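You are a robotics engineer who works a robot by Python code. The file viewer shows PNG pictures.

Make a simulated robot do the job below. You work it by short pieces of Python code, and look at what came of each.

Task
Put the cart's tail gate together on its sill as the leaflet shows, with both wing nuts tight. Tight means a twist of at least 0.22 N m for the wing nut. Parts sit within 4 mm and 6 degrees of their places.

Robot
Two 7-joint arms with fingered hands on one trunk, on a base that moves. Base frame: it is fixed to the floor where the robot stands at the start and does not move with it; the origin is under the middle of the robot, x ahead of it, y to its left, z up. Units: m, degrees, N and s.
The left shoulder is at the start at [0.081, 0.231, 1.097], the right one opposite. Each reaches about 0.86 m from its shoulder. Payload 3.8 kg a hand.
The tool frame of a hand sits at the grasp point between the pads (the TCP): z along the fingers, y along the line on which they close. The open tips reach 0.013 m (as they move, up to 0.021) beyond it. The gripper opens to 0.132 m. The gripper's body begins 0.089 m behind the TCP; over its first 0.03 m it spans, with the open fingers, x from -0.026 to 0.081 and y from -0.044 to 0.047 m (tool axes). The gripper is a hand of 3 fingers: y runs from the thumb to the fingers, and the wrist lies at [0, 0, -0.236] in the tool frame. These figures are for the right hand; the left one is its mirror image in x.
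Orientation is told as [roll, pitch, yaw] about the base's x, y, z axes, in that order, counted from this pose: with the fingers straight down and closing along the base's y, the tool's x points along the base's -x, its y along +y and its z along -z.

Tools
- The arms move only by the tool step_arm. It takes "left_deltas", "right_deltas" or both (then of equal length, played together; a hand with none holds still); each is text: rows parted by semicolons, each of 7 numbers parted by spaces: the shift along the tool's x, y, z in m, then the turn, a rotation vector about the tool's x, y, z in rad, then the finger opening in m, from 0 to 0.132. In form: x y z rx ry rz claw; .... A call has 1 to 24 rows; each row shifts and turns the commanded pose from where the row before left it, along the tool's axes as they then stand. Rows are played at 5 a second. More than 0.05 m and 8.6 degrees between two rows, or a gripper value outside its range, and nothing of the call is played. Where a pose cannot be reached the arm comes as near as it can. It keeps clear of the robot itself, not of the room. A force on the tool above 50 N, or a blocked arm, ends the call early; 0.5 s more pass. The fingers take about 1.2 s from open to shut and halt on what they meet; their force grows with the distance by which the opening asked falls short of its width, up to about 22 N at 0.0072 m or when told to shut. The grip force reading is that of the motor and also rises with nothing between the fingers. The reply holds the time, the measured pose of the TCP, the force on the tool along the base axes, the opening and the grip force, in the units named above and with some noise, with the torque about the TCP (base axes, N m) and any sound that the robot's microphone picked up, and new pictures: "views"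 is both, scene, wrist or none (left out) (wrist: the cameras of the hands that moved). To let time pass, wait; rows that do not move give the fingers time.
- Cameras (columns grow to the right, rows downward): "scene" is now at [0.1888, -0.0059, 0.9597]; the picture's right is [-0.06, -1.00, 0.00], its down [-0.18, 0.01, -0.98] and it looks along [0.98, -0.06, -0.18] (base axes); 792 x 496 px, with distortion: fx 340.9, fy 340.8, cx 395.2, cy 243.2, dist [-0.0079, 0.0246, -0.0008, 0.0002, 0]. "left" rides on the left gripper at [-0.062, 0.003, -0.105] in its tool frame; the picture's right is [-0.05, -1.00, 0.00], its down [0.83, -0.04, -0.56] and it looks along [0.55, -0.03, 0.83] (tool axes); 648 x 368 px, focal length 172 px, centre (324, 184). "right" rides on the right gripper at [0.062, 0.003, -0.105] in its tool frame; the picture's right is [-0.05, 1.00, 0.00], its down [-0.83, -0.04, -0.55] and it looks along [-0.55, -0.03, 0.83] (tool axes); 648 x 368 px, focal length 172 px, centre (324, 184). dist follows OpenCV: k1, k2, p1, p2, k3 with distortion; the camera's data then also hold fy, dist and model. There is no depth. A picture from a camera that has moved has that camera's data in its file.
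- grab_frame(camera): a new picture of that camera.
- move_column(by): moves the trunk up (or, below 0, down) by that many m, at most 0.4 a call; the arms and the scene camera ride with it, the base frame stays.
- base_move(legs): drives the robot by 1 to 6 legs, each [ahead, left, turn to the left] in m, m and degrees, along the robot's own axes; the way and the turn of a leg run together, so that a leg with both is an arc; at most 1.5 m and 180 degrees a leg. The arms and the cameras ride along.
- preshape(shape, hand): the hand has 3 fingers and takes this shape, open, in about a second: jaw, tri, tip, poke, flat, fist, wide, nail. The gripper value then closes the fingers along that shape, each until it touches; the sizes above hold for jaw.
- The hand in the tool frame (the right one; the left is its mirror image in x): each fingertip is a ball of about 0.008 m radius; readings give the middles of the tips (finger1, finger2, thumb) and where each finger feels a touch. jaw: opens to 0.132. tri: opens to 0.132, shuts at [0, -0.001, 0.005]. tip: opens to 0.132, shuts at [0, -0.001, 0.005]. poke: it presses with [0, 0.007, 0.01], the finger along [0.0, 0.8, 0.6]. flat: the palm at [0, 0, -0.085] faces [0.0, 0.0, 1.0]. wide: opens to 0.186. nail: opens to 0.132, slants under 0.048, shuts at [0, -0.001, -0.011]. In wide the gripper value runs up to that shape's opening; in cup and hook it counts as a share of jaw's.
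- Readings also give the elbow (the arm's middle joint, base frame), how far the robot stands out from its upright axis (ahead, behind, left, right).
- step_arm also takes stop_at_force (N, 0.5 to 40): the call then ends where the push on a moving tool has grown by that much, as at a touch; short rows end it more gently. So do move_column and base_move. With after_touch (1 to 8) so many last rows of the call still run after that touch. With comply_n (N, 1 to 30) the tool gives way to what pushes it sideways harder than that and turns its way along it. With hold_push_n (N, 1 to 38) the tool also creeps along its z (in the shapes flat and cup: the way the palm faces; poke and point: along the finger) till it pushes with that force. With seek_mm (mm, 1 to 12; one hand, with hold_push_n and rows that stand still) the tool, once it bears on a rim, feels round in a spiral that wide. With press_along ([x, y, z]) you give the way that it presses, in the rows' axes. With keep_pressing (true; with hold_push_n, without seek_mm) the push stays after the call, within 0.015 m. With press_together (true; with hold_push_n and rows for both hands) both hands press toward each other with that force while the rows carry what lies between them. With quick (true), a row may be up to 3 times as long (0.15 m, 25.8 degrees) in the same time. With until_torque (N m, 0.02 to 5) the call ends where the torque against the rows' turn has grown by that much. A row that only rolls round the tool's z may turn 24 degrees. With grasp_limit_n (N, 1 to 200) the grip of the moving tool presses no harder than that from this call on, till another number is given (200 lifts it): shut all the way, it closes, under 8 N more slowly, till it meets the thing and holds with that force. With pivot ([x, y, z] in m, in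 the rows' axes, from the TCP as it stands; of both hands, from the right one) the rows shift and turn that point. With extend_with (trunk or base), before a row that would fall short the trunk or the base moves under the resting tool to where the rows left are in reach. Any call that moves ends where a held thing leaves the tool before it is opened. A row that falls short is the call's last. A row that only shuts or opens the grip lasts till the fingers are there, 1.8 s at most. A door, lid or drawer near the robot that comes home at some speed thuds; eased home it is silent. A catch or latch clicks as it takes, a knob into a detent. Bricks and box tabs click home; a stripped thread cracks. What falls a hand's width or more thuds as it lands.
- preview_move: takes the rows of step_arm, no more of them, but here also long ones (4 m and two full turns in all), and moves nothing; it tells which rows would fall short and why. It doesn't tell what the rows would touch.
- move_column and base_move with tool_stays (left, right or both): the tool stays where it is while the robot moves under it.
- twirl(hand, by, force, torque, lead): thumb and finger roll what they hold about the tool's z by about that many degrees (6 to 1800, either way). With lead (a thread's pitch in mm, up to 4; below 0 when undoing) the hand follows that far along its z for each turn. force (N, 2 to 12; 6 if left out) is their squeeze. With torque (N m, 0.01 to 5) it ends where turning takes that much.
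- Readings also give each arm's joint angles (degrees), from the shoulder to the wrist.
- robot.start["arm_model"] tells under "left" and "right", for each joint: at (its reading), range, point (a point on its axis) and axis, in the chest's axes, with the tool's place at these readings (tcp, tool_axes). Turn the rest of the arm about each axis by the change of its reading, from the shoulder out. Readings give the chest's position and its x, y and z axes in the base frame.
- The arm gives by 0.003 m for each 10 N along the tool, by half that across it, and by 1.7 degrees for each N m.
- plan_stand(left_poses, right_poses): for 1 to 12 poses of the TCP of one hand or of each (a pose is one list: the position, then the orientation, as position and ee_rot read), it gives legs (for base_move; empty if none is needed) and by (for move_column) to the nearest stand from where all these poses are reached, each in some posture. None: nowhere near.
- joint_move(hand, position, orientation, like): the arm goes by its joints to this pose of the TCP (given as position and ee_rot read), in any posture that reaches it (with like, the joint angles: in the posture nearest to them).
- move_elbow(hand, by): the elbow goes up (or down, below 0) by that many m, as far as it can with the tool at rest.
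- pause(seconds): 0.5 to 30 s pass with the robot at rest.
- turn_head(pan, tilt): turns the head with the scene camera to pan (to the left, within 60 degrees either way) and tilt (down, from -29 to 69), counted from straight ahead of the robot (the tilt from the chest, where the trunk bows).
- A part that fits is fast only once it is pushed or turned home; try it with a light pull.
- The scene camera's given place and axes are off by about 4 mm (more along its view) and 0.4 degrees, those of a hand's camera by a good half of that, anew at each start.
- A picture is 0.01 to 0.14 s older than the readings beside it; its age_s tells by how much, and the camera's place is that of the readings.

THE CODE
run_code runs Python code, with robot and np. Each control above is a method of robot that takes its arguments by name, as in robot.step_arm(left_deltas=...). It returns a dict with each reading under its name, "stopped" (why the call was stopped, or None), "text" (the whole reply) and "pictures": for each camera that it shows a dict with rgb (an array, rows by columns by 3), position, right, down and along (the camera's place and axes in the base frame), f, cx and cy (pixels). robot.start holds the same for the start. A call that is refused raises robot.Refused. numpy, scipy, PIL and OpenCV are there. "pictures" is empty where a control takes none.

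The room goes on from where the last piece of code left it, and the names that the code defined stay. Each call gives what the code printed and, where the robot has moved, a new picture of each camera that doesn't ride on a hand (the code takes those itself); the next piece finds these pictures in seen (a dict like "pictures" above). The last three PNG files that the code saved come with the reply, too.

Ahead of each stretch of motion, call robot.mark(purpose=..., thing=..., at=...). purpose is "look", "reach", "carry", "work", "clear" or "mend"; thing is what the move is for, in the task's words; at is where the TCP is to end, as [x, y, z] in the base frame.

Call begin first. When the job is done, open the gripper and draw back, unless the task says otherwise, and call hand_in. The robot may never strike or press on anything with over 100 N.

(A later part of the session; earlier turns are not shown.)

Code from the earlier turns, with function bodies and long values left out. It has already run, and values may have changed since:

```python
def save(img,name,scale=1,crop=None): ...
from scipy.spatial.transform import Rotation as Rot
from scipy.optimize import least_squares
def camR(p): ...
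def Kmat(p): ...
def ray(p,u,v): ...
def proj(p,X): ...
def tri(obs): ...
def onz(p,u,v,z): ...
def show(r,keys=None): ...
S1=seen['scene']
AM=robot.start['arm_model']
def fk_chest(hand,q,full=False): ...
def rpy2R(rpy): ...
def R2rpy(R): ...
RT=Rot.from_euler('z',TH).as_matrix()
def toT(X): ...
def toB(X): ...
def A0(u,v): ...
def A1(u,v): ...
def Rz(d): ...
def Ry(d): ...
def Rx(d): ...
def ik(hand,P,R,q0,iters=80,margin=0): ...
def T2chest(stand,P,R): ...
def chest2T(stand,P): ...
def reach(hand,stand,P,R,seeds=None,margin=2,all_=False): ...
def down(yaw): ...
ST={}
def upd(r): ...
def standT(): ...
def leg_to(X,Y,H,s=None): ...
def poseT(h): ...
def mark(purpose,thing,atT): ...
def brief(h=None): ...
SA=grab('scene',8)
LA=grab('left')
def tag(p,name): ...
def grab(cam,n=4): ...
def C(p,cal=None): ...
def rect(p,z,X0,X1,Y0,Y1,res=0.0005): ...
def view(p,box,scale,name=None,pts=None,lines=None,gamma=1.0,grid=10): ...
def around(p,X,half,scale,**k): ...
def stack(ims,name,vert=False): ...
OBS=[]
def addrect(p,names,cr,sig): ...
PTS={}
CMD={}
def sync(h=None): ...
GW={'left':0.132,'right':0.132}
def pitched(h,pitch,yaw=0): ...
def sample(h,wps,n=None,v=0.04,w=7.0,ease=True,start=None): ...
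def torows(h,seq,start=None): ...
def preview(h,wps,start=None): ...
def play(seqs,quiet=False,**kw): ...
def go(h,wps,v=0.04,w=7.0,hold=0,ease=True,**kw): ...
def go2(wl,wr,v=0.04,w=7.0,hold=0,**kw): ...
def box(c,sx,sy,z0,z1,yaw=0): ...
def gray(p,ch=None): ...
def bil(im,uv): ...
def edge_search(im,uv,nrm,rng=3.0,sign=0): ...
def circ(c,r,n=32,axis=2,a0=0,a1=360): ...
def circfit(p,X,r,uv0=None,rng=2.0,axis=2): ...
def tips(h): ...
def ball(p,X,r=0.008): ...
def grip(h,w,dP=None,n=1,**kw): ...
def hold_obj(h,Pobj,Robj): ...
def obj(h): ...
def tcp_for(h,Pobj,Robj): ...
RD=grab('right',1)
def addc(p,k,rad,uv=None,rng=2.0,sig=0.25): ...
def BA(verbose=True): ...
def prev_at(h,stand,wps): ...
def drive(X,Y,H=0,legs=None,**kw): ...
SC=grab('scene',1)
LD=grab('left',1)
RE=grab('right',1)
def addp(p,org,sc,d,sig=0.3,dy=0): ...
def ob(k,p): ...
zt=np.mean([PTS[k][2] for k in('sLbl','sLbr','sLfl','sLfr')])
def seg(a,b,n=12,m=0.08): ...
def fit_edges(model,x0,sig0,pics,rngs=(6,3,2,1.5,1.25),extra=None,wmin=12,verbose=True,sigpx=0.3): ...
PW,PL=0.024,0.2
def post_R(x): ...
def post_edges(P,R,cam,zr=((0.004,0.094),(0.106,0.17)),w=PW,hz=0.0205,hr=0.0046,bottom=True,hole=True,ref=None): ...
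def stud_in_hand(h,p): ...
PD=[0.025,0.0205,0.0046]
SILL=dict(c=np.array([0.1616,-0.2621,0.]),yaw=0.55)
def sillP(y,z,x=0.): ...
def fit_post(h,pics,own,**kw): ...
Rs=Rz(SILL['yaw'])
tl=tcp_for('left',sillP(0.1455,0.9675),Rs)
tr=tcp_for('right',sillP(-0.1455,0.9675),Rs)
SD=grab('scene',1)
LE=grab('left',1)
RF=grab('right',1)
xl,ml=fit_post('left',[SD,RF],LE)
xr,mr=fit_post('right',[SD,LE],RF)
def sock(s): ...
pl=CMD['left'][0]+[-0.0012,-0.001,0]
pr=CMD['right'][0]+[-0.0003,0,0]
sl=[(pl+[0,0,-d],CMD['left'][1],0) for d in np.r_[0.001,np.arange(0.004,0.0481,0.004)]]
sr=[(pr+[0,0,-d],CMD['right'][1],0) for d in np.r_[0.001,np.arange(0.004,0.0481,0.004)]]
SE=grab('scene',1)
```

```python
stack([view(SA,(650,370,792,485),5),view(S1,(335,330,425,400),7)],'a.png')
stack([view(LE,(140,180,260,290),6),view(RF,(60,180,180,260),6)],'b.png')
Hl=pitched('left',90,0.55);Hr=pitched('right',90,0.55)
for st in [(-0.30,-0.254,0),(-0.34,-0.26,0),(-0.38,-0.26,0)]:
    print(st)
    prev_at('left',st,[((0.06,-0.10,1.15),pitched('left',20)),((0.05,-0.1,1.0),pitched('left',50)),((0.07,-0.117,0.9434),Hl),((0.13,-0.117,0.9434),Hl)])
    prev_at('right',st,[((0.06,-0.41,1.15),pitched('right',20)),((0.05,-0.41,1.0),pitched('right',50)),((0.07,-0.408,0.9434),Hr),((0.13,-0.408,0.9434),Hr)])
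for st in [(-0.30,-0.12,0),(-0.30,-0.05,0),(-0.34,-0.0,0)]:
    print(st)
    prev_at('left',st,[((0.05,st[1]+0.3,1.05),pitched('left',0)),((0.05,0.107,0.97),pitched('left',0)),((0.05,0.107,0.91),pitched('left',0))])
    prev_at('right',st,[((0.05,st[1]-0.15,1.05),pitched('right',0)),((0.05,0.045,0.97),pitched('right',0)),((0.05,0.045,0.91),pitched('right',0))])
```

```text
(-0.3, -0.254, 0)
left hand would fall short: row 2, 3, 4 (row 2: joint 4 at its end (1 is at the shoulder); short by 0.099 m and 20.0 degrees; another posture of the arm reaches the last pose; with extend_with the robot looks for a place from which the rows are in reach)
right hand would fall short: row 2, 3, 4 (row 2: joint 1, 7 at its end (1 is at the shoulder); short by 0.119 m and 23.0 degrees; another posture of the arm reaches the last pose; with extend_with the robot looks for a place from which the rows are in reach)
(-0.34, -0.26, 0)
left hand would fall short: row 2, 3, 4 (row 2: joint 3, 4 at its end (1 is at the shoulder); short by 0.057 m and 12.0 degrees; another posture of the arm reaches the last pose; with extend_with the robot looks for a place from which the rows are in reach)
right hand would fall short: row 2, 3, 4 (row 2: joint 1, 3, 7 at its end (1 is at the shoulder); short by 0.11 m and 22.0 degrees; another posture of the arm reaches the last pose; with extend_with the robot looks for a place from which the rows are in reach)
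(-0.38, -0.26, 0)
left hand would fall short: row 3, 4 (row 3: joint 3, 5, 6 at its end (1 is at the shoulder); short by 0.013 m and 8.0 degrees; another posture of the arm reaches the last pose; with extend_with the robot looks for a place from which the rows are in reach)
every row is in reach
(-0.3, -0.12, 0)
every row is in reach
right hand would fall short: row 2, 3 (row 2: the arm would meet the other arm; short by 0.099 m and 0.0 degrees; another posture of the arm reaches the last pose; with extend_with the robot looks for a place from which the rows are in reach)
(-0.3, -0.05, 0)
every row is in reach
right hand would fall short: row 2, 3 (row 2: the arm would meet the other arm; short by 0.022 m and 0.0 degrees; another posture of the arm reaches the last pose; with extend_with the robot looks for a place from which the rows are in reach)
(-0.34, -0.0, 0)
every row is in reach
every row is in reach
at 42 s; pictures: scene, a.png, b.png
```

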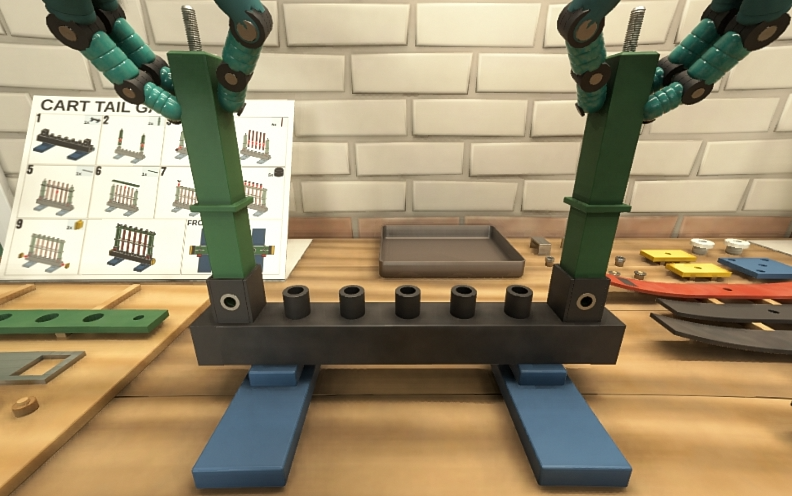

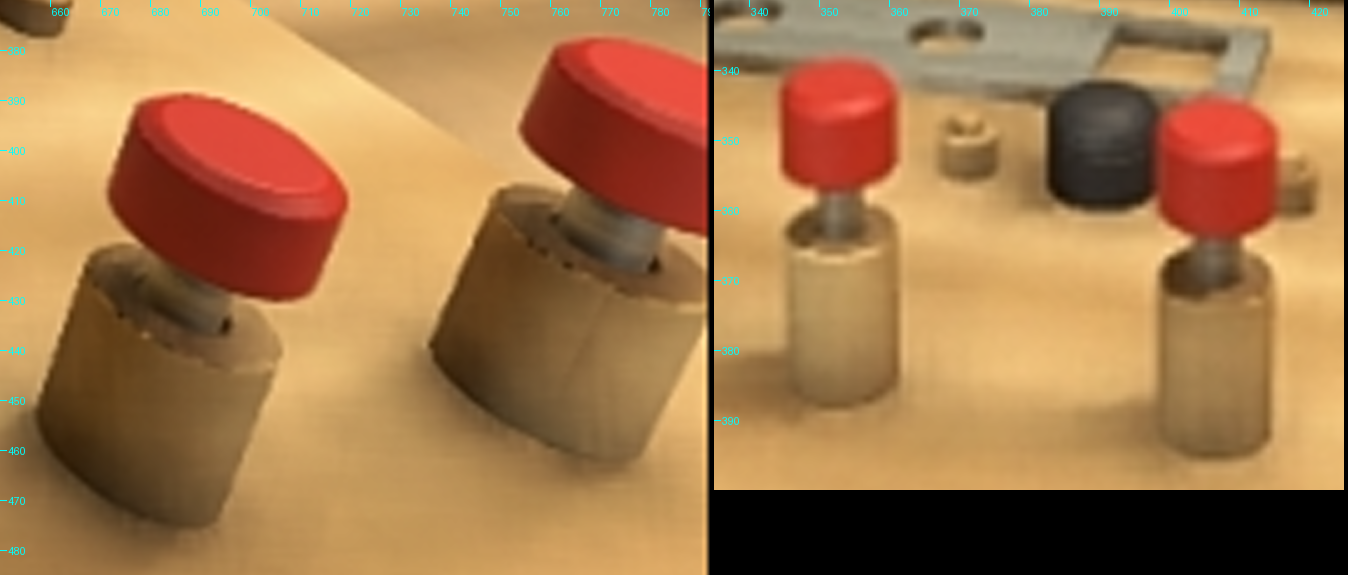

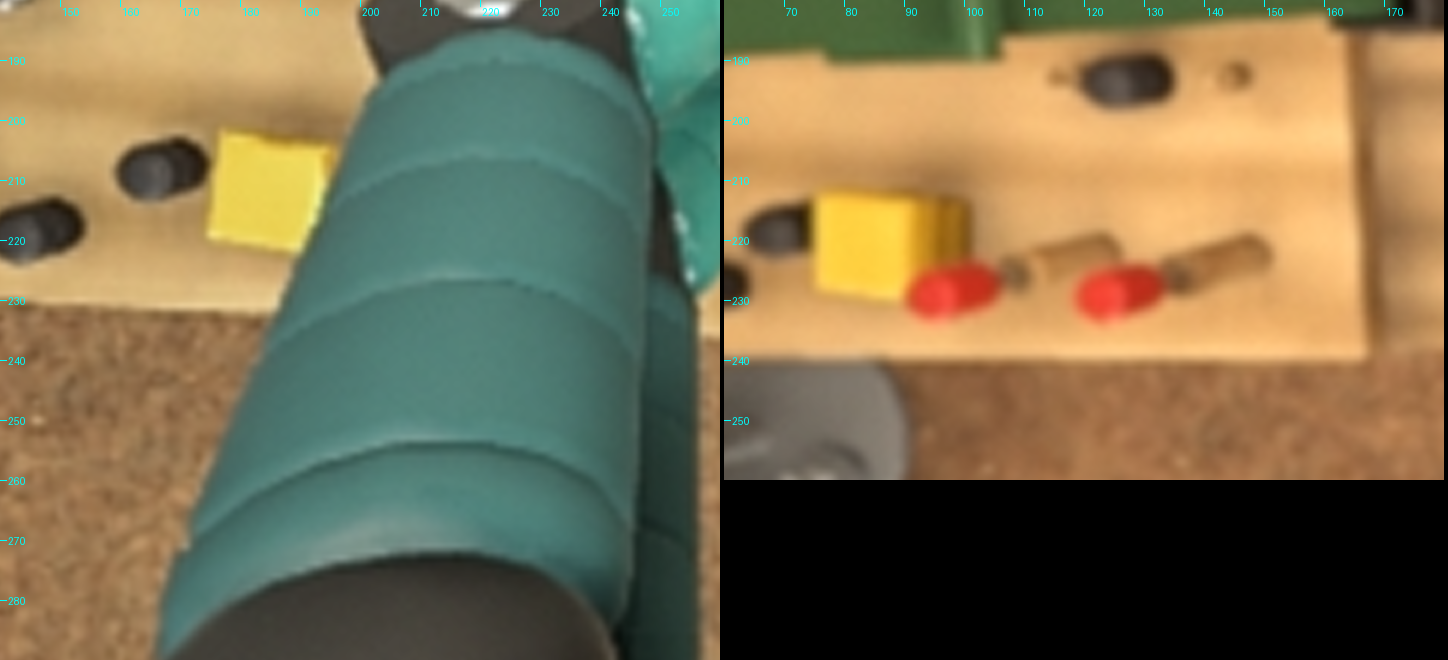

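```python
def manifold(hand,stand,P,R,n=60,seed=0):
    Pc,Rc=T2chest(stand,P,R); lo,hi=np.array(AM[hand]['range']).T; rg=np.random.default_rng(seed); out=[]
    for i in range(n):
        q,e=ik(hand,Pc,Rc,rg.uniform(lo,hi),iters=60)
        if e<5e-4: out.append(np.r_[q,chest2T(stand,fk_chest(hand,q,True)[2][3])*100,np.minimum(q-lo,hi-q).min()])
    out=np.array(out)
    return out[np.lexsort((out[:,9],out[:,5]>0))] if len(out) else out
def showm(m,k=14):
    for row in m[::max(1,len(m)//k)]: print('   ',np.round(row).astype(int))
for st in [(-0.42,-0.26,0),(-0.48,-0.26,0)]:
    print(st); showm(manifold('left',st,(0.10,-0.117,0.9434),Hl))
print(tri([(C(SA),650+241/5,370+146/5),(C(S1),335+(838-714)/7,330+79/7),(C(RF),60+(932-724)/6,180+300/6),(C(RD),220+748/5,100+634/5)]))
print(tri([(C(S1),335+(1217-714)/7,330+120/7),(C(RF),60+(1101-724)/6,180+300/6),(C(LA),390+925/8,1240/8)]))
```

```text
(-0.42, -0.26, 0)
    [  8  10 -25 116 -49 -38 143 -39   2  86  28]
    [  2  -9 -12 115 -32 -23 109 -42  -8  86  14]
    [  9  13 -27 116 -50 -40 147 -38   4  86  25]
    [ 12  18 -30 116 -51 -44 152 -36   6  87  20]
    [  0 -23  -3 115  -1 -18  68 -43 -15  88   0]
    [  0 -23  -3 115  -1 -18  68 -43 -15  88   0]
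    [  0 -23  -3 115  -1 -18  68 -43 -15  88   0]
    [  0 -23  -3 115  -1 -18  68 -43 -15  88   0]
    [ 16  24 -36 116 -51 -51 159 -34   9  89  13]
    [ 18  27 -39 116 -51 -54 162 -33  10  89  10]
    [ 26  36 -50 117 -49 -64 172 -29  14  93   0]
    [ 26  36 -50 117 -49 -64 172 -29  14  93   0]
    [ 26  36 -50 117 -49 -64 172 -29  14  93   0]
    [ 26  36 -50 117 -49 -64 172 -28  14  93   0]
    [ 26  36 -50 117 -49 -64 172 -28  14  93   0]
    [  45   46  -73  117  -43  -81 -172  -21   16  100    0]
    [  46   46  -74  117  -43  -81 -171  -21   16  101    1]
    [  77   45 -111  117  -27  -99 -146  -12   12  112   16]
    [ 105   22 -146  116    3 -108 -106   -7   -3  122    1]
    [  0 -17  -7 115 163  19 -91 -43 -11  87   1]
    [  0 -17  -7 115 164  19 -93 -43 -12  87   0]
    [ 33  41 -58 117 133  71  -2 -26  15  96  27]
    [ 35  42 -61 117 134  73   0 -25  16  97  27]
    [ 62  48 -92 117 144  91  21 -16  15 107  20]
    [  81   43 -116  117  156  101   39  -11   11  114    8]
(-0.48, -0.26, 0)
    [ 13  -9  -7 105 -32 -22 112 -42  -7  87  14]
    [ 16   6 -18 105 -45 -33 139 -40   0  87  29]
    [ 17   9 -21 105 -46 -35 144 -39   2  87  28]
    [ 21  18 -29 105 -48 -43 155 -37   6  88  17]
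    [ 13 -23   6 105   0 -18  67 -43 -15  89   0]
    [ 13 -23   6 105   0 -18  67 -43 -15  89   0]
    [ 13 -23   6 105   0 -18  67 -43 -15  89   0]
    [ 13 -23   6 105   0 -18  67 -43 -15  89   0]
    [ 13 -23   6 105   0 -18  67 -43 -15  89   0]
    [ 24  23 -34 105 -48 -48 161 -35   8  90  11]
    [ 31  32 -45 106 -46 -57 172 -32  12  93   0]
    [ 31  32 -46 106 -46 -57 172 -32  12  93   0]
    [ 31  32 -46 106 -46 -57 172 -32  12  93   0]
    [ 31  32 -46 106 -46 -57 172 -32  12  93   0]
    [ 31  32 -46 106 -46 -57 172 -32  12  93   0]
    [  46   43  -67  106  -40  -71 -172  -26   15  100    0]
    [  46   43  -67  106  -40  -71 -172  -26   15  100    0]
    [  47   43  -67  106  -40  -71 -172  -26   15  100    0]
    [  78   45 -107  107  -25  -88 -145  -17   11  113   27]
    [ 106   23 -146  105    3  -96 -107  -13   -3  123    1]
    [ 12 -16  -1 105 161  19 -88 -43 -11  87   3]
    [ 12 -17   0 105 164  19 -91 -43 -12  88   0]
    [ 39  39 -57 106 137  65   1 -28  14  97  27]
    [ 47  43 -68 106 140  71   9 -25  15 100  24]
    [ 67  46 -94 107 149  84  26 -20  14 109  15]
    [  88   40 -120  106  162   93   46  -15    8  116    2]
(array([0.045 , 0.1094, 0.9126]), [array([-0.8,  1. ]), array([-0.2,  0.4]), array([-0.8,  0. ]), array([ 0.6, -0.1])])
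(array([0.0448, 0.0451, 0.9115]), [array([-0.5,  1.1]), array([-0.3, -0.2]), array([0.5, 0.1])])
at 42 s; pictures: none, as the robot has not moved
```

```python
PINA=np.array([0.0448,0.0451,0.912]);PINB=np.array([0.045,0.1094,0.912])
D0=pitched('right',0,0)
for st in [(-0.42,0.0,0),(-0.42,-0.04,0),(-0.45,0.0,0),(-0.44,-0.08,10)]:
    print(st)
    a=[((0.0,-0.13,1.12),pitched('right',15)),((0.045,0.045,0.98),D0),((0.045,0.045,0.912),D0),((0.045,0.045,0.96),D0),((0.03,-0.04,0.97),pitched('right',45)),((0.07,-0.117,0.9434),Hr),((0.13,-0.117,0.9434),Hr),
       ((0.06,-0.117,0.955),Hr),((0.03,0.0,0.99),pitched('right',45)),((0.045,0.109,0.98),D0),((0.045,0.109,0.912),D0),((0.045,0.109,0.96),D0),((0.03,-0.15,0.98),pitched('right',45)),((0.07,-0.408,0.9434),Hr),((0.13,-0.408,0.9434),Hr)]
    prev_at('right',st,a[:7]); prev_at('right',st,a[:1]+a[9:])
```

```text
(-0.42, 0.0, 0)
right hand would fall short: row 3 (row 3: the arm would meet the other arm; short by 0.026 m and 0.0 degrees; another posture of the arm reaches the last pose; with extend_with the robot looks for a place from which the rows are in reach)
right hand would fall short: row 2, 3, 4, 5, 6, 7 (row 2: the arm would meet the other arm; short by 0.048 m and 2.0 degrees; another posture of the arm reaches the last pose; with extend_with the robot looks for a place from which the rows are in reach)
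(-0.42, -0.04, 0)
right hand would fall short: row 2, 3, 4, 5, 6, 7 (row 2: the arm would meet the other arm; short by 0.004 m and 0.0 degrees; another posture of the arm reaches the last pose; with extend_with the robot looks for a place from which the rows are in reach)
right hand would fall short: row 2, 3, 4, 5, 6, 7 (row 2: the arm would meet the other arm; short by 0.091 m and 4.0 degrees; another posture of the arm reaches the last pose; with extend_with the robot looks for a place from which the rows are in reach)
(-0.45, 0.0, 0)
every row is in reach
right hand would fall short: row 2, 3, 5, 6, 7 (row 2: the arm would meet the other arm; short by 0.006 m and 0.0 degrees; another posture of the arm reaches the last pose; with extend_with the robot looks for a place from which the rows are in reach)
(-0.44, -0.08, 10)
right hand would fall short: row 5, 6, 7 (row 5: joint 3, 7 at its end (1 is at the shoulder); short by 0.041 m and 21.0 degrees; another posture of the arm reaches the last pose; with extend_with the robot looks for a place from which the rows are in reach)
right hand would fall short: row 5, 6, 7 (row 5: joint 3, 7 at its end (1 is at the shoulder); short by 0.13 m and 23.0 degrees; another posture of the arm reaches the last pose; with extend_with the robot looks for a place from which the rows are in reach)
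at 42 s; pictures: scene
```

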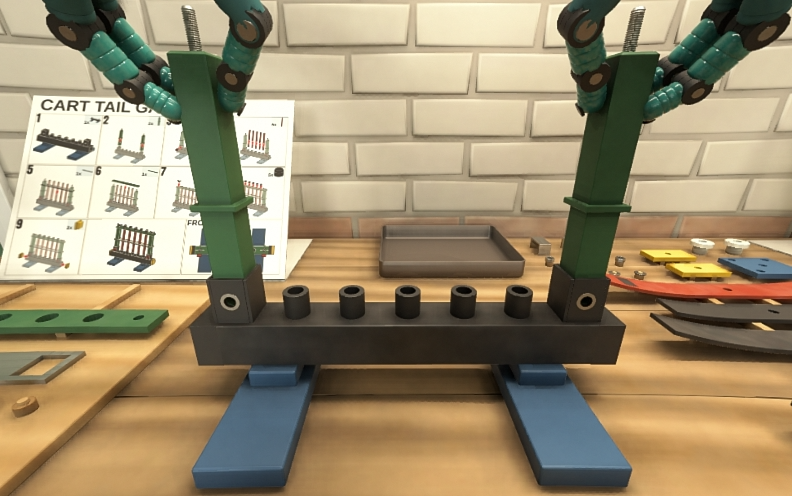

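```python
mark('clear','posts',[0.07,-0.40,1.17])
def openg(hs,w,**kw): return play({h:[(CMD[h][0],CMD[h][1],w)] for h in hs},**kw)
r=openg(['left','right'],0.05,quiet=True)
pl,pr=CMD['left'][0],CMD['right'][0]
r=go2([(pl+[-0.035,0,0.05],),((0.10,0.06,1.17),pitched('left',10,0),0.05)],[(pr+[-0.035,0,0.05],),((0.07,-0.39,1.13),pitched('right',10,0),0.045)],v=0.035)
for st in [(-0.42,0.0,0),(-0.45,0.0,0),(-0.44,0.03,0)]:
    print(st)
    prev_at('right',st,a[1:]);
```

```text
left_mean force: [0.06, 0.01, -0.15] | right_mean force: [0.1, -0.01, -0.37] | left joints allow a turn about the tool's z of: [160.0, -170.0] | right joints allow a turn about the tool's z of: [0.0, -340.0]
left joints allow a turn about the tool's z of: [130.0, -220.0] | right joints allow a turn about the tool's z of: [30.0, -340.0]
t 46.3 stopped None stand [-0.2976 -0.2539  0.3   ]
left [0.0995 0.0598 1.1681] rpy [-0.2 -9.7  0.2] z [ 0.1685 -0.0029 -0.9857] F [-0.5356  0.0563 -0.5   ] M [-0.0205  0.0358  0.01  ] w 0.0493 g 0.1 q [124.  91. -92. 112. -68.  90. -45.]
   err mm [-0.5361 -0.157  -1.9   ] deg [-0.1976  0.2997  0.1658]
t 46.3 stopped None stand [-0.2976 -0.2539  0.3   ]
right [ 0.0685 -0.3925  1.1293] rpy [ -0.2  10.1 179.9] z [ 0.1754  0.0032 -0.9845] F [-0.1253 -0.659  -0.4   ] M [ 0.0153  0.0563 -0.01  ] w 0.0449 g 0.1 q [ 147.   66. -117.  122.  121.  -66.  159.]
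   err mm [-1.4501 -2.4633 -0.7   ] deg [ 0.1968 -0.1002 -0.0651]
(-0.42, 0.0, 0)
right hand would fall short: row 9, 10, 11, 12 (row 9: the arm would meet the robot's body; short by 0.103 m and 43.0 degrees; another posture of the arm reaches the last pose; with extend_with the robot looks for a place from which the rows are in reach)
(-0.45, 0.0, 0)
right hand would fall short: row 9, 10, 11, 12 (row 9: the arm would meet the robot's body; short by 0.088 m and 36.0 degrees; another posture of the arm reaches the last pose; with extend_with the robot looks for a place from which the rows are in reach)
(-0.44, 0.03, 0)
right hand would fall short: row 9, 10, 11, 12 (row 9: the arm would meet the robot's body; short by 0.095 m and 39.0 degrees; another posture of the arm reaches the last pose; with extend_with the robot looks for a place from which the rows are in reach)
at 46 s; pictures: scene
```

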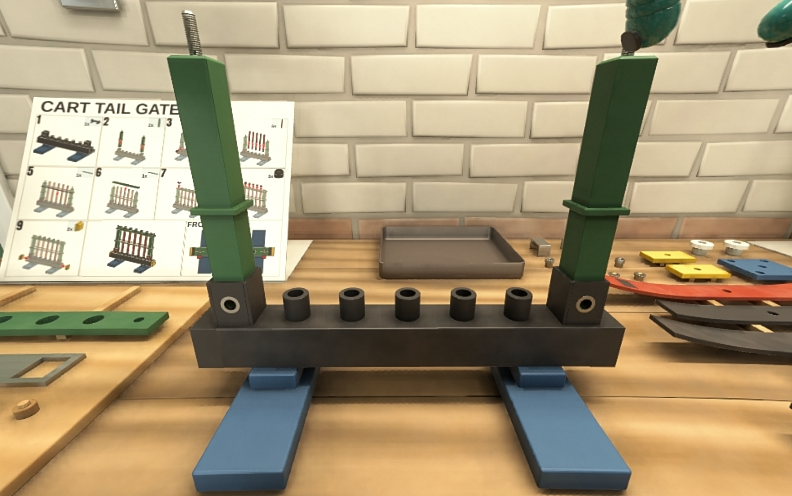

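```python
mark('reach','pin',[0.045,0.109,0.915])
r=drive(-0.43,0.01)
SF=grab('scene',1)
brief()
for order in (0,1):
  P1,P2=(PINA,PINB) if order==0 else (PINB,PINA)
  for via in [((0.03,-0.08,1.06),pitched('right',40)),((0.05,-0.12,1.10),pitched('right',20)),((0.02,-0.2,1.05),pitched('right',20))]:
    a=[(P1+[0,0,0.07],D0),(P1,D0),(P1+[0,0,0.05],D0),((0.03,-0.04,0.97),pitched('right',45)),((0.07,-0.117,0.9434),Hr),((0.13,-0.117,0.9434),Hr),
       ((0.07,-0.117,0.955),Hr),via,(P2+[0,0,0.09],D0),(P2,D0),(P2+[0,0,0.05],D0),((0.03,-0.15,0.98),pitched('right',45)),((0.07,-0.408,0.9434),Hr),((0.13,-0.408,0.9434),Hr)]
    print(order,via[0]); prev_at('right',standT(),a)
```

```text
stand [-0.4288  0.0019  0.2   ] stopped None
t 49.2 stopped None stand [-0.4288  0.0019  0.2   ]
left [-0.0298  0.3149  1.1689] rpy [-0.1 -9.9  0. ] z [ 0.1719 -0.0017 -0.9851] F [ 0.1652  0.1507 -0.6   ] M [ 0.0056  0.0536 -0.01  ] w 0.0493 g 0.0 q [124.  91. -92. 112. -68.  90. -45.]
right [-0.063  -0.137   1.1293] rpy [ -0.2  10.1 179.8] z [ 0.1754  0.0029 -0.9845] F [-0.3431  0.1108  0.2   ] M [ 0.0741 -0.0414  0.01  ] w 0.0441 g 0.0 q [ 147.   66. -117.  122.  121.  -66.  159.]
0 (0.03, -0.08, 1.06)
every row is in reach
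0 (0.05, -0.12, 1.1)
every row is in reach
0 (0.02, -0.2, 1.05)
every row is in reach
1 (0.03, -0.08, 1.06)
every row is in reach
1 (0.05, -0.12, 1.1)
every row is in reach
1 (0.02, -0.2, 1.05)
every row is in reach
at 49 s; pictures: scene
```

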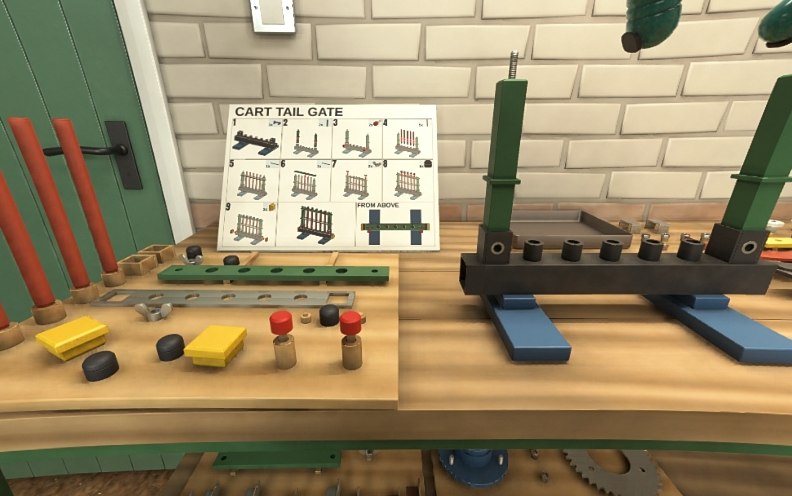

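```python
mark('reach','pin',PINA)
r=go('right',[((0.02,0.0,1.03),pitched('right',3),0.04),(PINA+[0,0.002,0.04],D0,0.04)],v=0.035)
RG=grab('right',1);SG=grab('scene',1)
def cyl_edges(P,R,cam,r,z0,z1,top=True,bot=True,ch=0.001,ref=None,n=8):
    "silhouette of a chamfered cylinder along local z"
    P0,R0_=ref or (P,R); c=R0_.T@(cam-P0); a=np.degrees(np.arctan2(c[1],c[0])); b=np.degrees(np.arccos(min(1,r/np.hypot(c[0],c[1]))))
    E=[seg([r*np.cos(np.radians(t)),r*np.sin(np.radians(t)),z0+ch],[r*np.cos(np.radians(t)),r*np.sin(np.radians(t)),z1-ch],n,0.1) for t in(a-b,a+b)]
    if top:
        if c[2]>z1:
            steep=(c[2]-z1)>np.hypot(c[0],c[1])
            E.append(circ([0,0,z1-ch if steep else z1],r if steep else r-ch,12,2,a+b+10,a+360-b-10))
        else: E.append(circ([0,0,z1-ch],r,12,2,a-b+15,a+b-15))
    if bot:
        if c[2]>z0: E.append(circ([0,0,z0+ch],r,12,2,a-b+15,a+b-15))
        else: E.append(circ([0,0,z0+ch],r,12,2,a+b+10,a+360-b-10))
    return [e@R.T+P for e in E]
I3=np.eye(3)
def fit_knob(P,pics,free=False):
    mdl=lambda x,p: cyl_edges(x[:3],I3,C(p)['position'],x[3],-x[4],0,ref=(P,I3))
    x,sd=fit_edges(mdl,np.r_[P,KD],[.005,.005,.003]+([.001,.002] if free else [1e-5]*2),pics,rngs=(5,3,2,1.5)); return x,mdl
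KD=[0.009,0.014]
xa,ma=fit_knob(PINA,[SG,RG,SA],True);xb,mb=fit_knob(PINB,[SG,RG,SA],True);print(xa,xb,poseT('right')[0])
stack([around(RG,PINA,(80,50),5,lines=ma(xa,RG)+mb(xb,RG)),around(SG,PINA+[0,0.03,0.01],(80,60),4,lines=ma(xa,SG)+mb(xb,SG)+[ball(SG,x) for x in tips('right')])],'a.png')
```

```text
right joints allow a turn about the tool's z of: [40.0, -330.0]
t 52.2 stopped None stand [-0.429   0.0023  0.2   ]
right [0.0463 0.0475 0.9553] rpy [  0.2   0.7 179.9] z [ 0.0122 -0.0035 -0.9999] F [ 0.6172 -0.345  -0.3   ] M [-0.0069 -0.0123  0.04  ] w 0.0399 g 0.0 q [ 119.   21. -113.   74.  126.  -62.  152.]
   err mm [1.5151 0.4055 3.3   ] deg [-0.2006 -0.6998 -0.1012]
   scene 40 of 40 med 0.1
   right 19 of 40 med 0.53
   scene 23 of 40 med 0.09
   scene 40 of 40 med 0.14
   right 30 of 40 med 0.6
   scene 40 of 40 med 0.09
[0.0445 0.0443 0.9136 0.0097 0.0154] [0.0449 0.1094 0.9135 0.0099 0.0151] [0.0463 0.0475 0.9553]
at 52 s; pictures: scene, a.png
```

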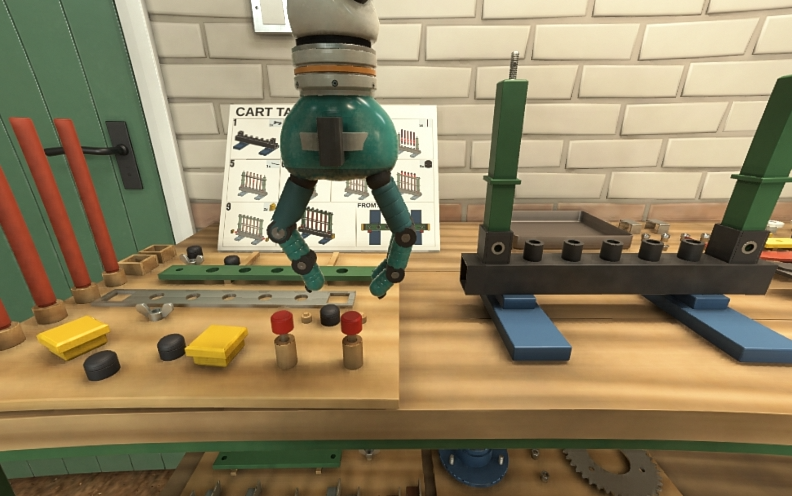

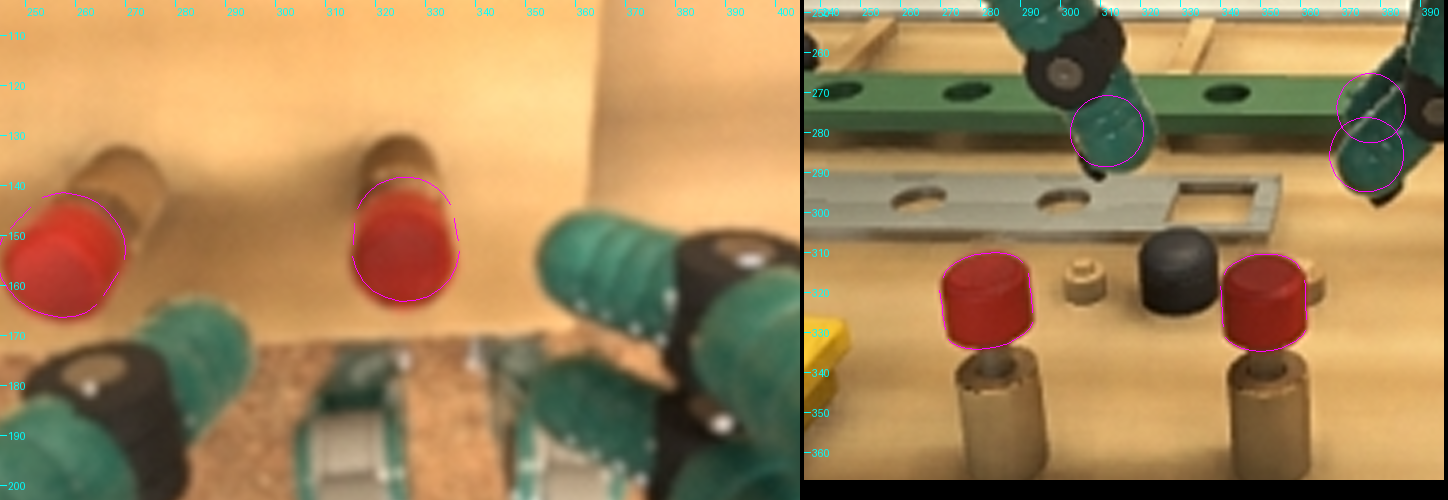

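```python
def hand_from_pic(p):
    h=p['name']; s=1 if h=='right' else -1
    return toT(p['position']),camR(p)@RT
RG2=grab('right',1)
print(RG['position'],RG2['position'],RG['along'],RG2['along'],RG['age_s'],RG2['age_s'],np.abs(RG2['rgb'].astype(float)-RG['rgb']).mean())
P,R=poseT('right'); print('cam in tool',R.T@(toT(RG['position'])-P),R.T@(toT(RG2['position'])-P), (camR(RG2)@RT)@R)
Pm,Tm=fk_chest('right',ST['right_joint angles']);Cx=np.array(ST['chest axes']).T;print('fk',toT(Cx@Pm+ST['chest position']),P)
stack([around(RG2,PINA,(80,50),5,lines=ma(xa,RG2)+mb(xb,RG2)+[ball(RG2,x) for x in tips('right')])],'a.png')
```

```text
[ 0.6165 -0.0603  1.0604] [ 0.6165 -0.0603  1.0604] [-0.5166  0.1743 -0.8383] [-0.5166  0.1743 -0.8383] 0.086 0.086 2.5925674315619966
cam in tool [ 0.0624  0.0031 -0.1043] [ 0.0624  0.0031 -0.1043] [[-0.0497  0.9987  0.0017]
 [-0.8305 -0.0403 -0.5556]
 [-0.5548 -0.029   0.8315]]
fk [0.0476 0.0476 0.9556] [0.0463 0.0475 0.9553]
at 52 s; pictures: a.png
```

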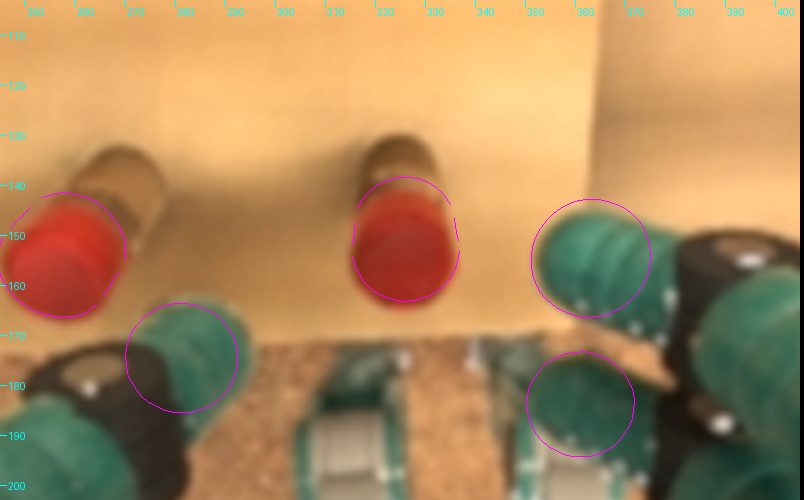

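```python
PINA=xa[:3].copy();PINB=xb[:3].copy();KD=[0.0098,0.0152]
def err(h): return poseT(h)[0]-CMD[h][0]
tgt=np.array([PINA[0]-0.002,PINA[1]+0.003,0.912])
r=go('right',[((tgt[0],tgt[1],0.935),D0,0.038),(tgt,D0,0.036)],v=0.015,hold=1)
RH=grab('right',1)
def knob_in_hand(h,p,ztop):
    P,R=poseT(h); X0=np.array([P[0],P[1]-0.003,ztop])
    mdl=lambda x,p: cyl_edges(np.r_[x,ztop],I3,C(p)['position'],KD[0],-KD[1],0,ref=(X0,I3))
    x,sd=fit_edges(mdl,X0[:2],[.005,.005],[p],rngs=(9,6,3,2)); return np.r_[x,ztop],mdl(x,p)
X,L=knob_in_hand('right',RH,0.9135);P,R=poseT('right');print(X,R.T@(X-P))
view(RH,(260,130,390,220),7,'a.png',lines=L+[ball(RH,x) for x in tips('right')])
```

```text
right joints allow a turn about the tool's z of: [40.0, -330.0]
t 53.2 stopped None stand [-0.429   0.0023  0.2   ]
right [0.0449 0.047  0.9145] rpy [  0.2   0.9 180. ] z [ 0.0157 -0.0035 -0.9999] F [-0.4539 -0.2324  0.7   ] M [-0.0165 -0.0151  0.    ] w 0.0372 g 0.0 q [ 115.   19. -114.   74.  123.  -58.  154.]
   err mm [ 2.4058 -0.3489  2.5   ] deg [-0.2    -0.9    -0.0016]
   right 38 of 40 med 0.19
[0.0431 0.044  0.9135] [-0.0018  0.003   0.001 ]
at 53 s; pictures: scene, a.png
```

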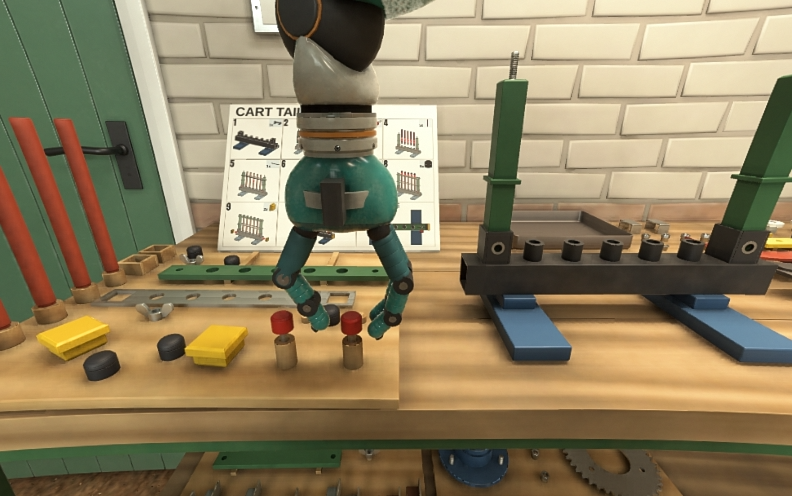

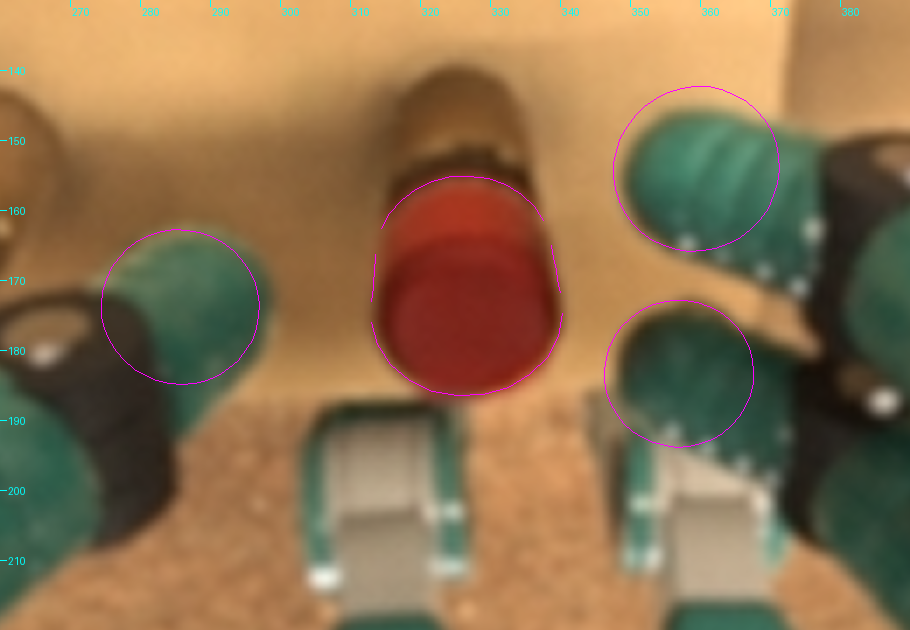

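```python
sync('right')
P=CMD['right'][0]+[-0.0017,0,-0.0025]
r=play({'right':[(P,D0,GW['right']),(P,D0,0.0)]})
print(ST['right_fingertips'],r.get('right_touch'))
hold_obj('right',np.r_[poseT('right')[0][:2]+[0,-0.003],0.9135],I3)
mark('carry','pin',[0.085,-0.117,0.9434])
r=go('right',[(P+[0,0,0.045],)],v=0.012)
RI=grab('right',1);SH=grab('scene',1)
stack([view(RI,(270,120,380,220),6),around(SH,poseT('right')[0]+[0,0,-0.03],(50,55),6)],'a.png')
```

```text
right_touch: [[0.0077, 0.009, 0.0051], [-0.0059, 0.006, 0.0052], [0.0007, -0.0083, 0.0027]] | right joints allow a turn about the tool's z of: [40.0, -330.0]
t 54.9 stopped None stand [-0.429   0.0023  0.2   ]
right [0.0424 0.0477 0.9124] rpy [ -0.3  -0.3 180. ] z [-0.0052  0.0052 -1.    ] F [-0.5773 -0.1634  0.7   ] M [-0.0165 -0.0151  0.01  ] w 0.0125 g 15.7 q [ 115.   19. -114.   74.  124.  -59.  153.]
   err mm [-0.7708  0.6519  0.4   ] deg [ 0.3     0.3    -0.0008]
[[0.0127, 0.0135, 0.0051], [-0.0117, 0.0085, 0.0053], [0.0005, -0.0149, 0.004]] [[0.0077, 0.009, 0.0051], [-0.0059, 0.006, 0.0052], [0.0007, -0.0083, 0.0027]]
right_touch: [[0.0082, 0.0099, 0.0053], [-0.0064, 0.0061, 0.0043], [0.0021, -0.0082, 0.003]] | right joints allow a turn about the tool's z of: [40.0, -330.0]
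t 56.1 stopped None stand [-0.429   0.0023  0.2   ]
right [0.043  0.0471 0.9563] rpy [ -0.4  -0.2 180. ] z [-0.0035  0.007  -1.    ] F [-0.5229 -0.3558 -0.6   ] M [-0.0013  0.0412  0.    ] w 0.011 g 15.3 q [ 119.   22. -112.   75.  126.  -62.  152.]
   err mm [-0.1954  0.0872 -0.7   ] deg [ 0.4     0.2    -0.0007]
at 56 s; pictures: scene, a.png
```

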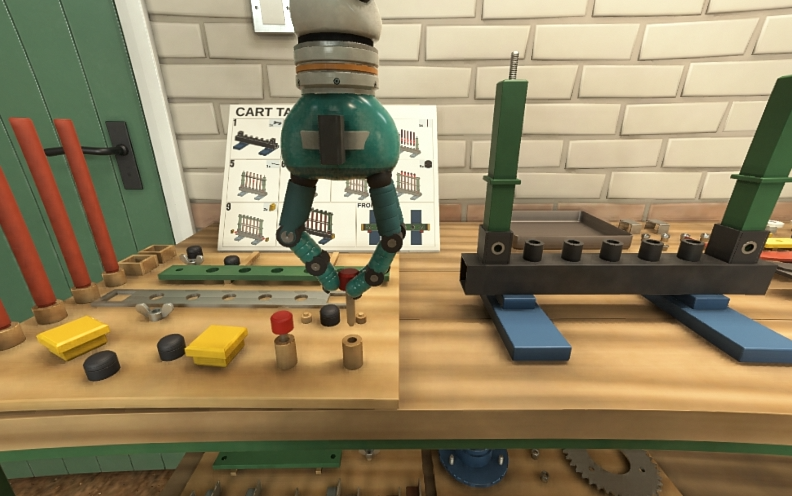

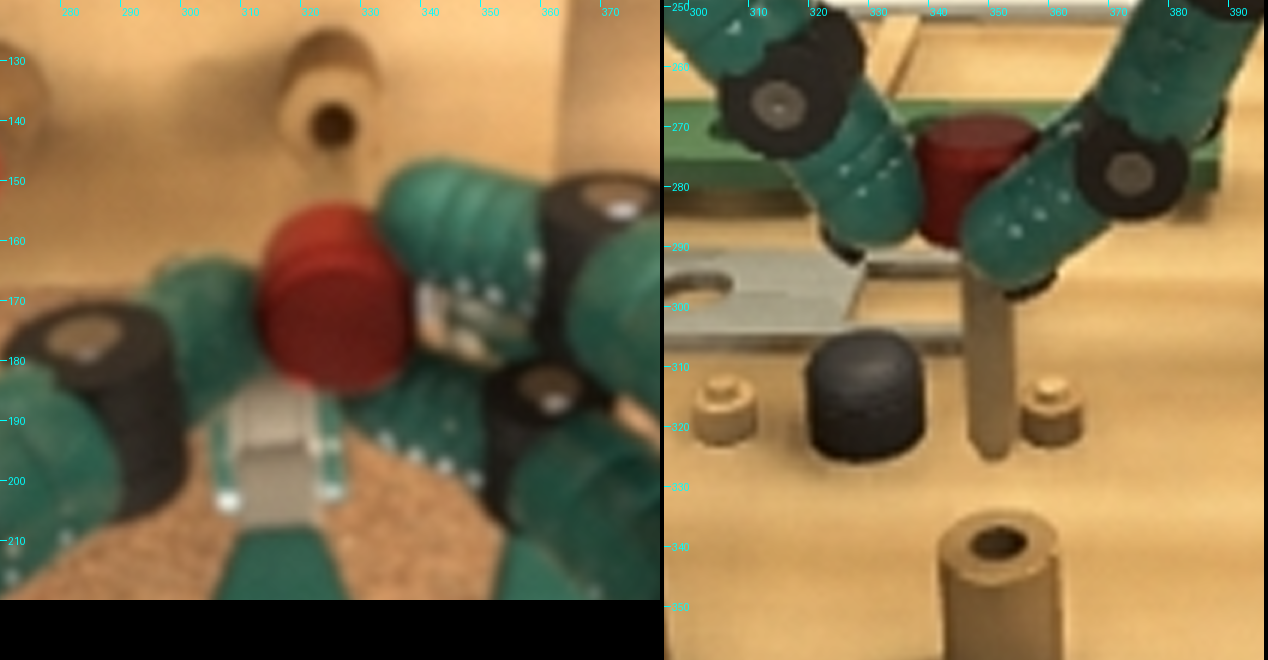

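```python
def circle3(t):
    t=np.array(t)[:,:2];A=np.c_[2*t,np.ones(3)];s=np.linalg.solve(A,(t**2).sum(1));return s[:2],np.sqrt(s[2]+s[:2]@s[:2])
print(circle3(r['right_touch']))
HL=sillP(0.1455,0.9434,-0.0165);HR=sillP(-0.1455,0.9434,-0.0165);print(HL,HR)
tipT=np.array([0.002,0.0015,0.0514])
tgt=HL-Hr@tipT-Hr[:,2]*0.007;print(tgt)
r=go('right',[((0.03,-0.04,0.975),pitched('right',45)),(tgt+[-0.02,0.003,0.003],pitched('right',85,0.55)),(tgt,Hr)],v=0.03,hold=1)
RJ=grab('right',2);SI=grab('scene',1);LF=grab('left',1)
P,R=poseT('right');print(circle3(r['right_touch']))
stack([view(RJ,(295,110,355,190),10,pts=[HL,P+R@tipT],gamma=.7),around(SI,HL,(50,40),8,pts=[HL,P+R@tipT],gamma=.7)],'a.png')
```

```text
(array([0.0025, 0.0017]), np.float64(0.009941919405790214))
[ 0.1437 -0.1168  0.9434] [ 0.1465 -0.4078  0.9434]
[ 0.0853 -0.1158  0.9414]
right_touch: [[0.0084, 0.0112, 0.0047], [-0.0061, 0.0063, 0.004], [0.0011, -0.0067, 0.0031]] | right joints allow a turn about the tool's z of: [40.0, -360.0]
t 60.8 stopped None stand [-0.429   0.0023  0.2   ]
right [ 0.0858 -0.116   0.9396] rpy [-37.5  89.8 142.8] z [ 1.      0.0052 -0.0028] F [ 0.0817 -0.2887 -1.    ] M [ 0.0054 -0.0192  0.    ] w 0.0106 g 21.9 q [ 28.  34. -54. 116. -50. -67. 172.]
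   err mm [ 0.5386 -0.1874 -1.8   ] deg [ 0.1206  0.1596 -0.25  ]
(array([0.0031, 0.0029]), np.float64(0.009824223237514619))
at 61 s; pictures: scene, a.png
```

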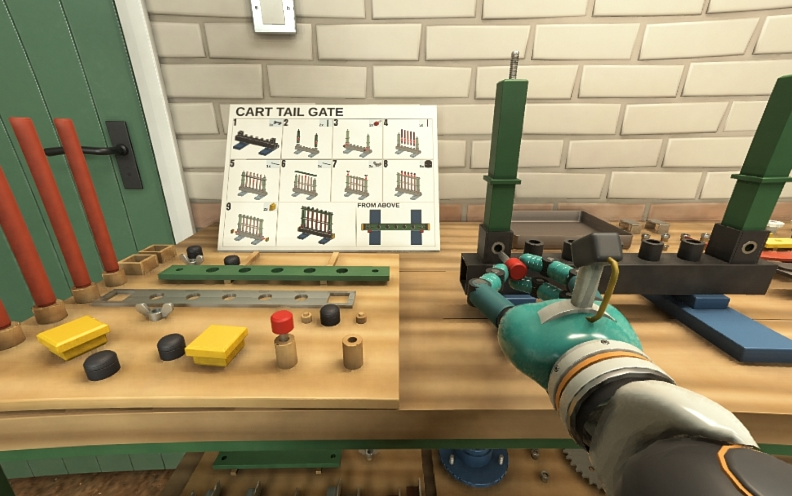

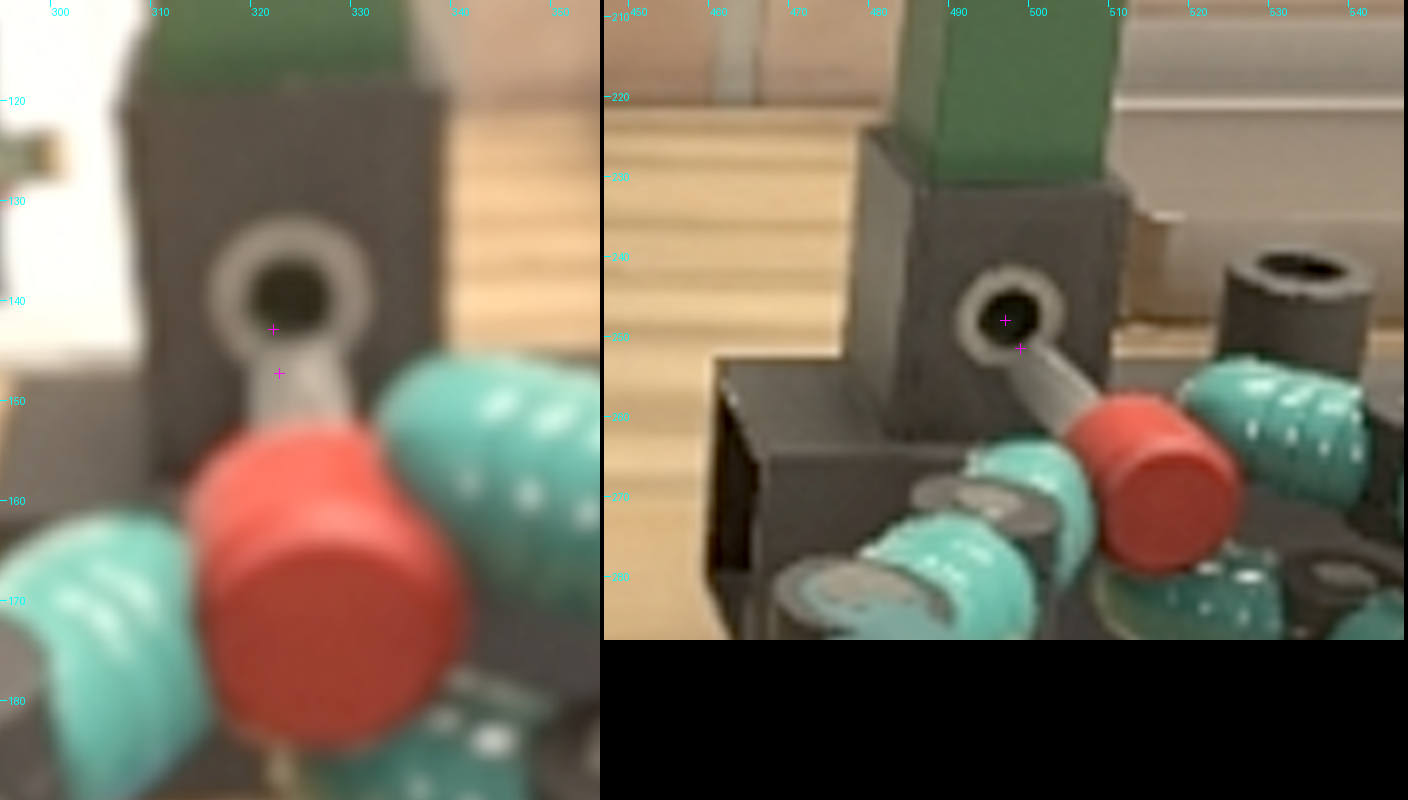

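```python
mark('work','pin',CMD['right'][0]+[0.044,0,0.0035])
r=go('right',[(CMD['right'][0]+[0.004,0.0008,0.0035],)],v=0.003,hold=1)
RJ=grab('right',2);SI=grab('scene',1)
P,R=poseT('right');print(circle3(r['right_touch']))
stack([view(RJ,(300,120,350,170),14,gamma=.7),view(SI,(480,232,530,282),14,gamma=.7)],'a.png')
```

```text
right_touch: [[0.0091, 0.0115, 0.0057], [-0.0059, 0.0057, 0.004], [0.0008, -0.0066, 0.0032]] | right joints allow a turn about the tool's z of: [40.0, -360.0]
t 61.6 stopped None stand [-0.429   0.0023  0.2   ]
right [ 0.0872 -0.1144  0.9435] rpy [-41.   89.7 139.3] z [ 1.      0.0052 -0.004 ] F [-0.1943 -0.7825  0.8   ] M [ 0.0358  0.0205 -0.01  ] w 0.0107 g 22.4 q [ 26.  32. -51. 116. -50. -65. 170.]
   err mm [-2.0562  0.6574 -1.4   ] deg [ 0.1951  0.2279 -0.25  ]
(array([0.0038, 0.003 ]), np.float64(0.010040640325600852))
at 62 s; pictures: scene, a.png
```

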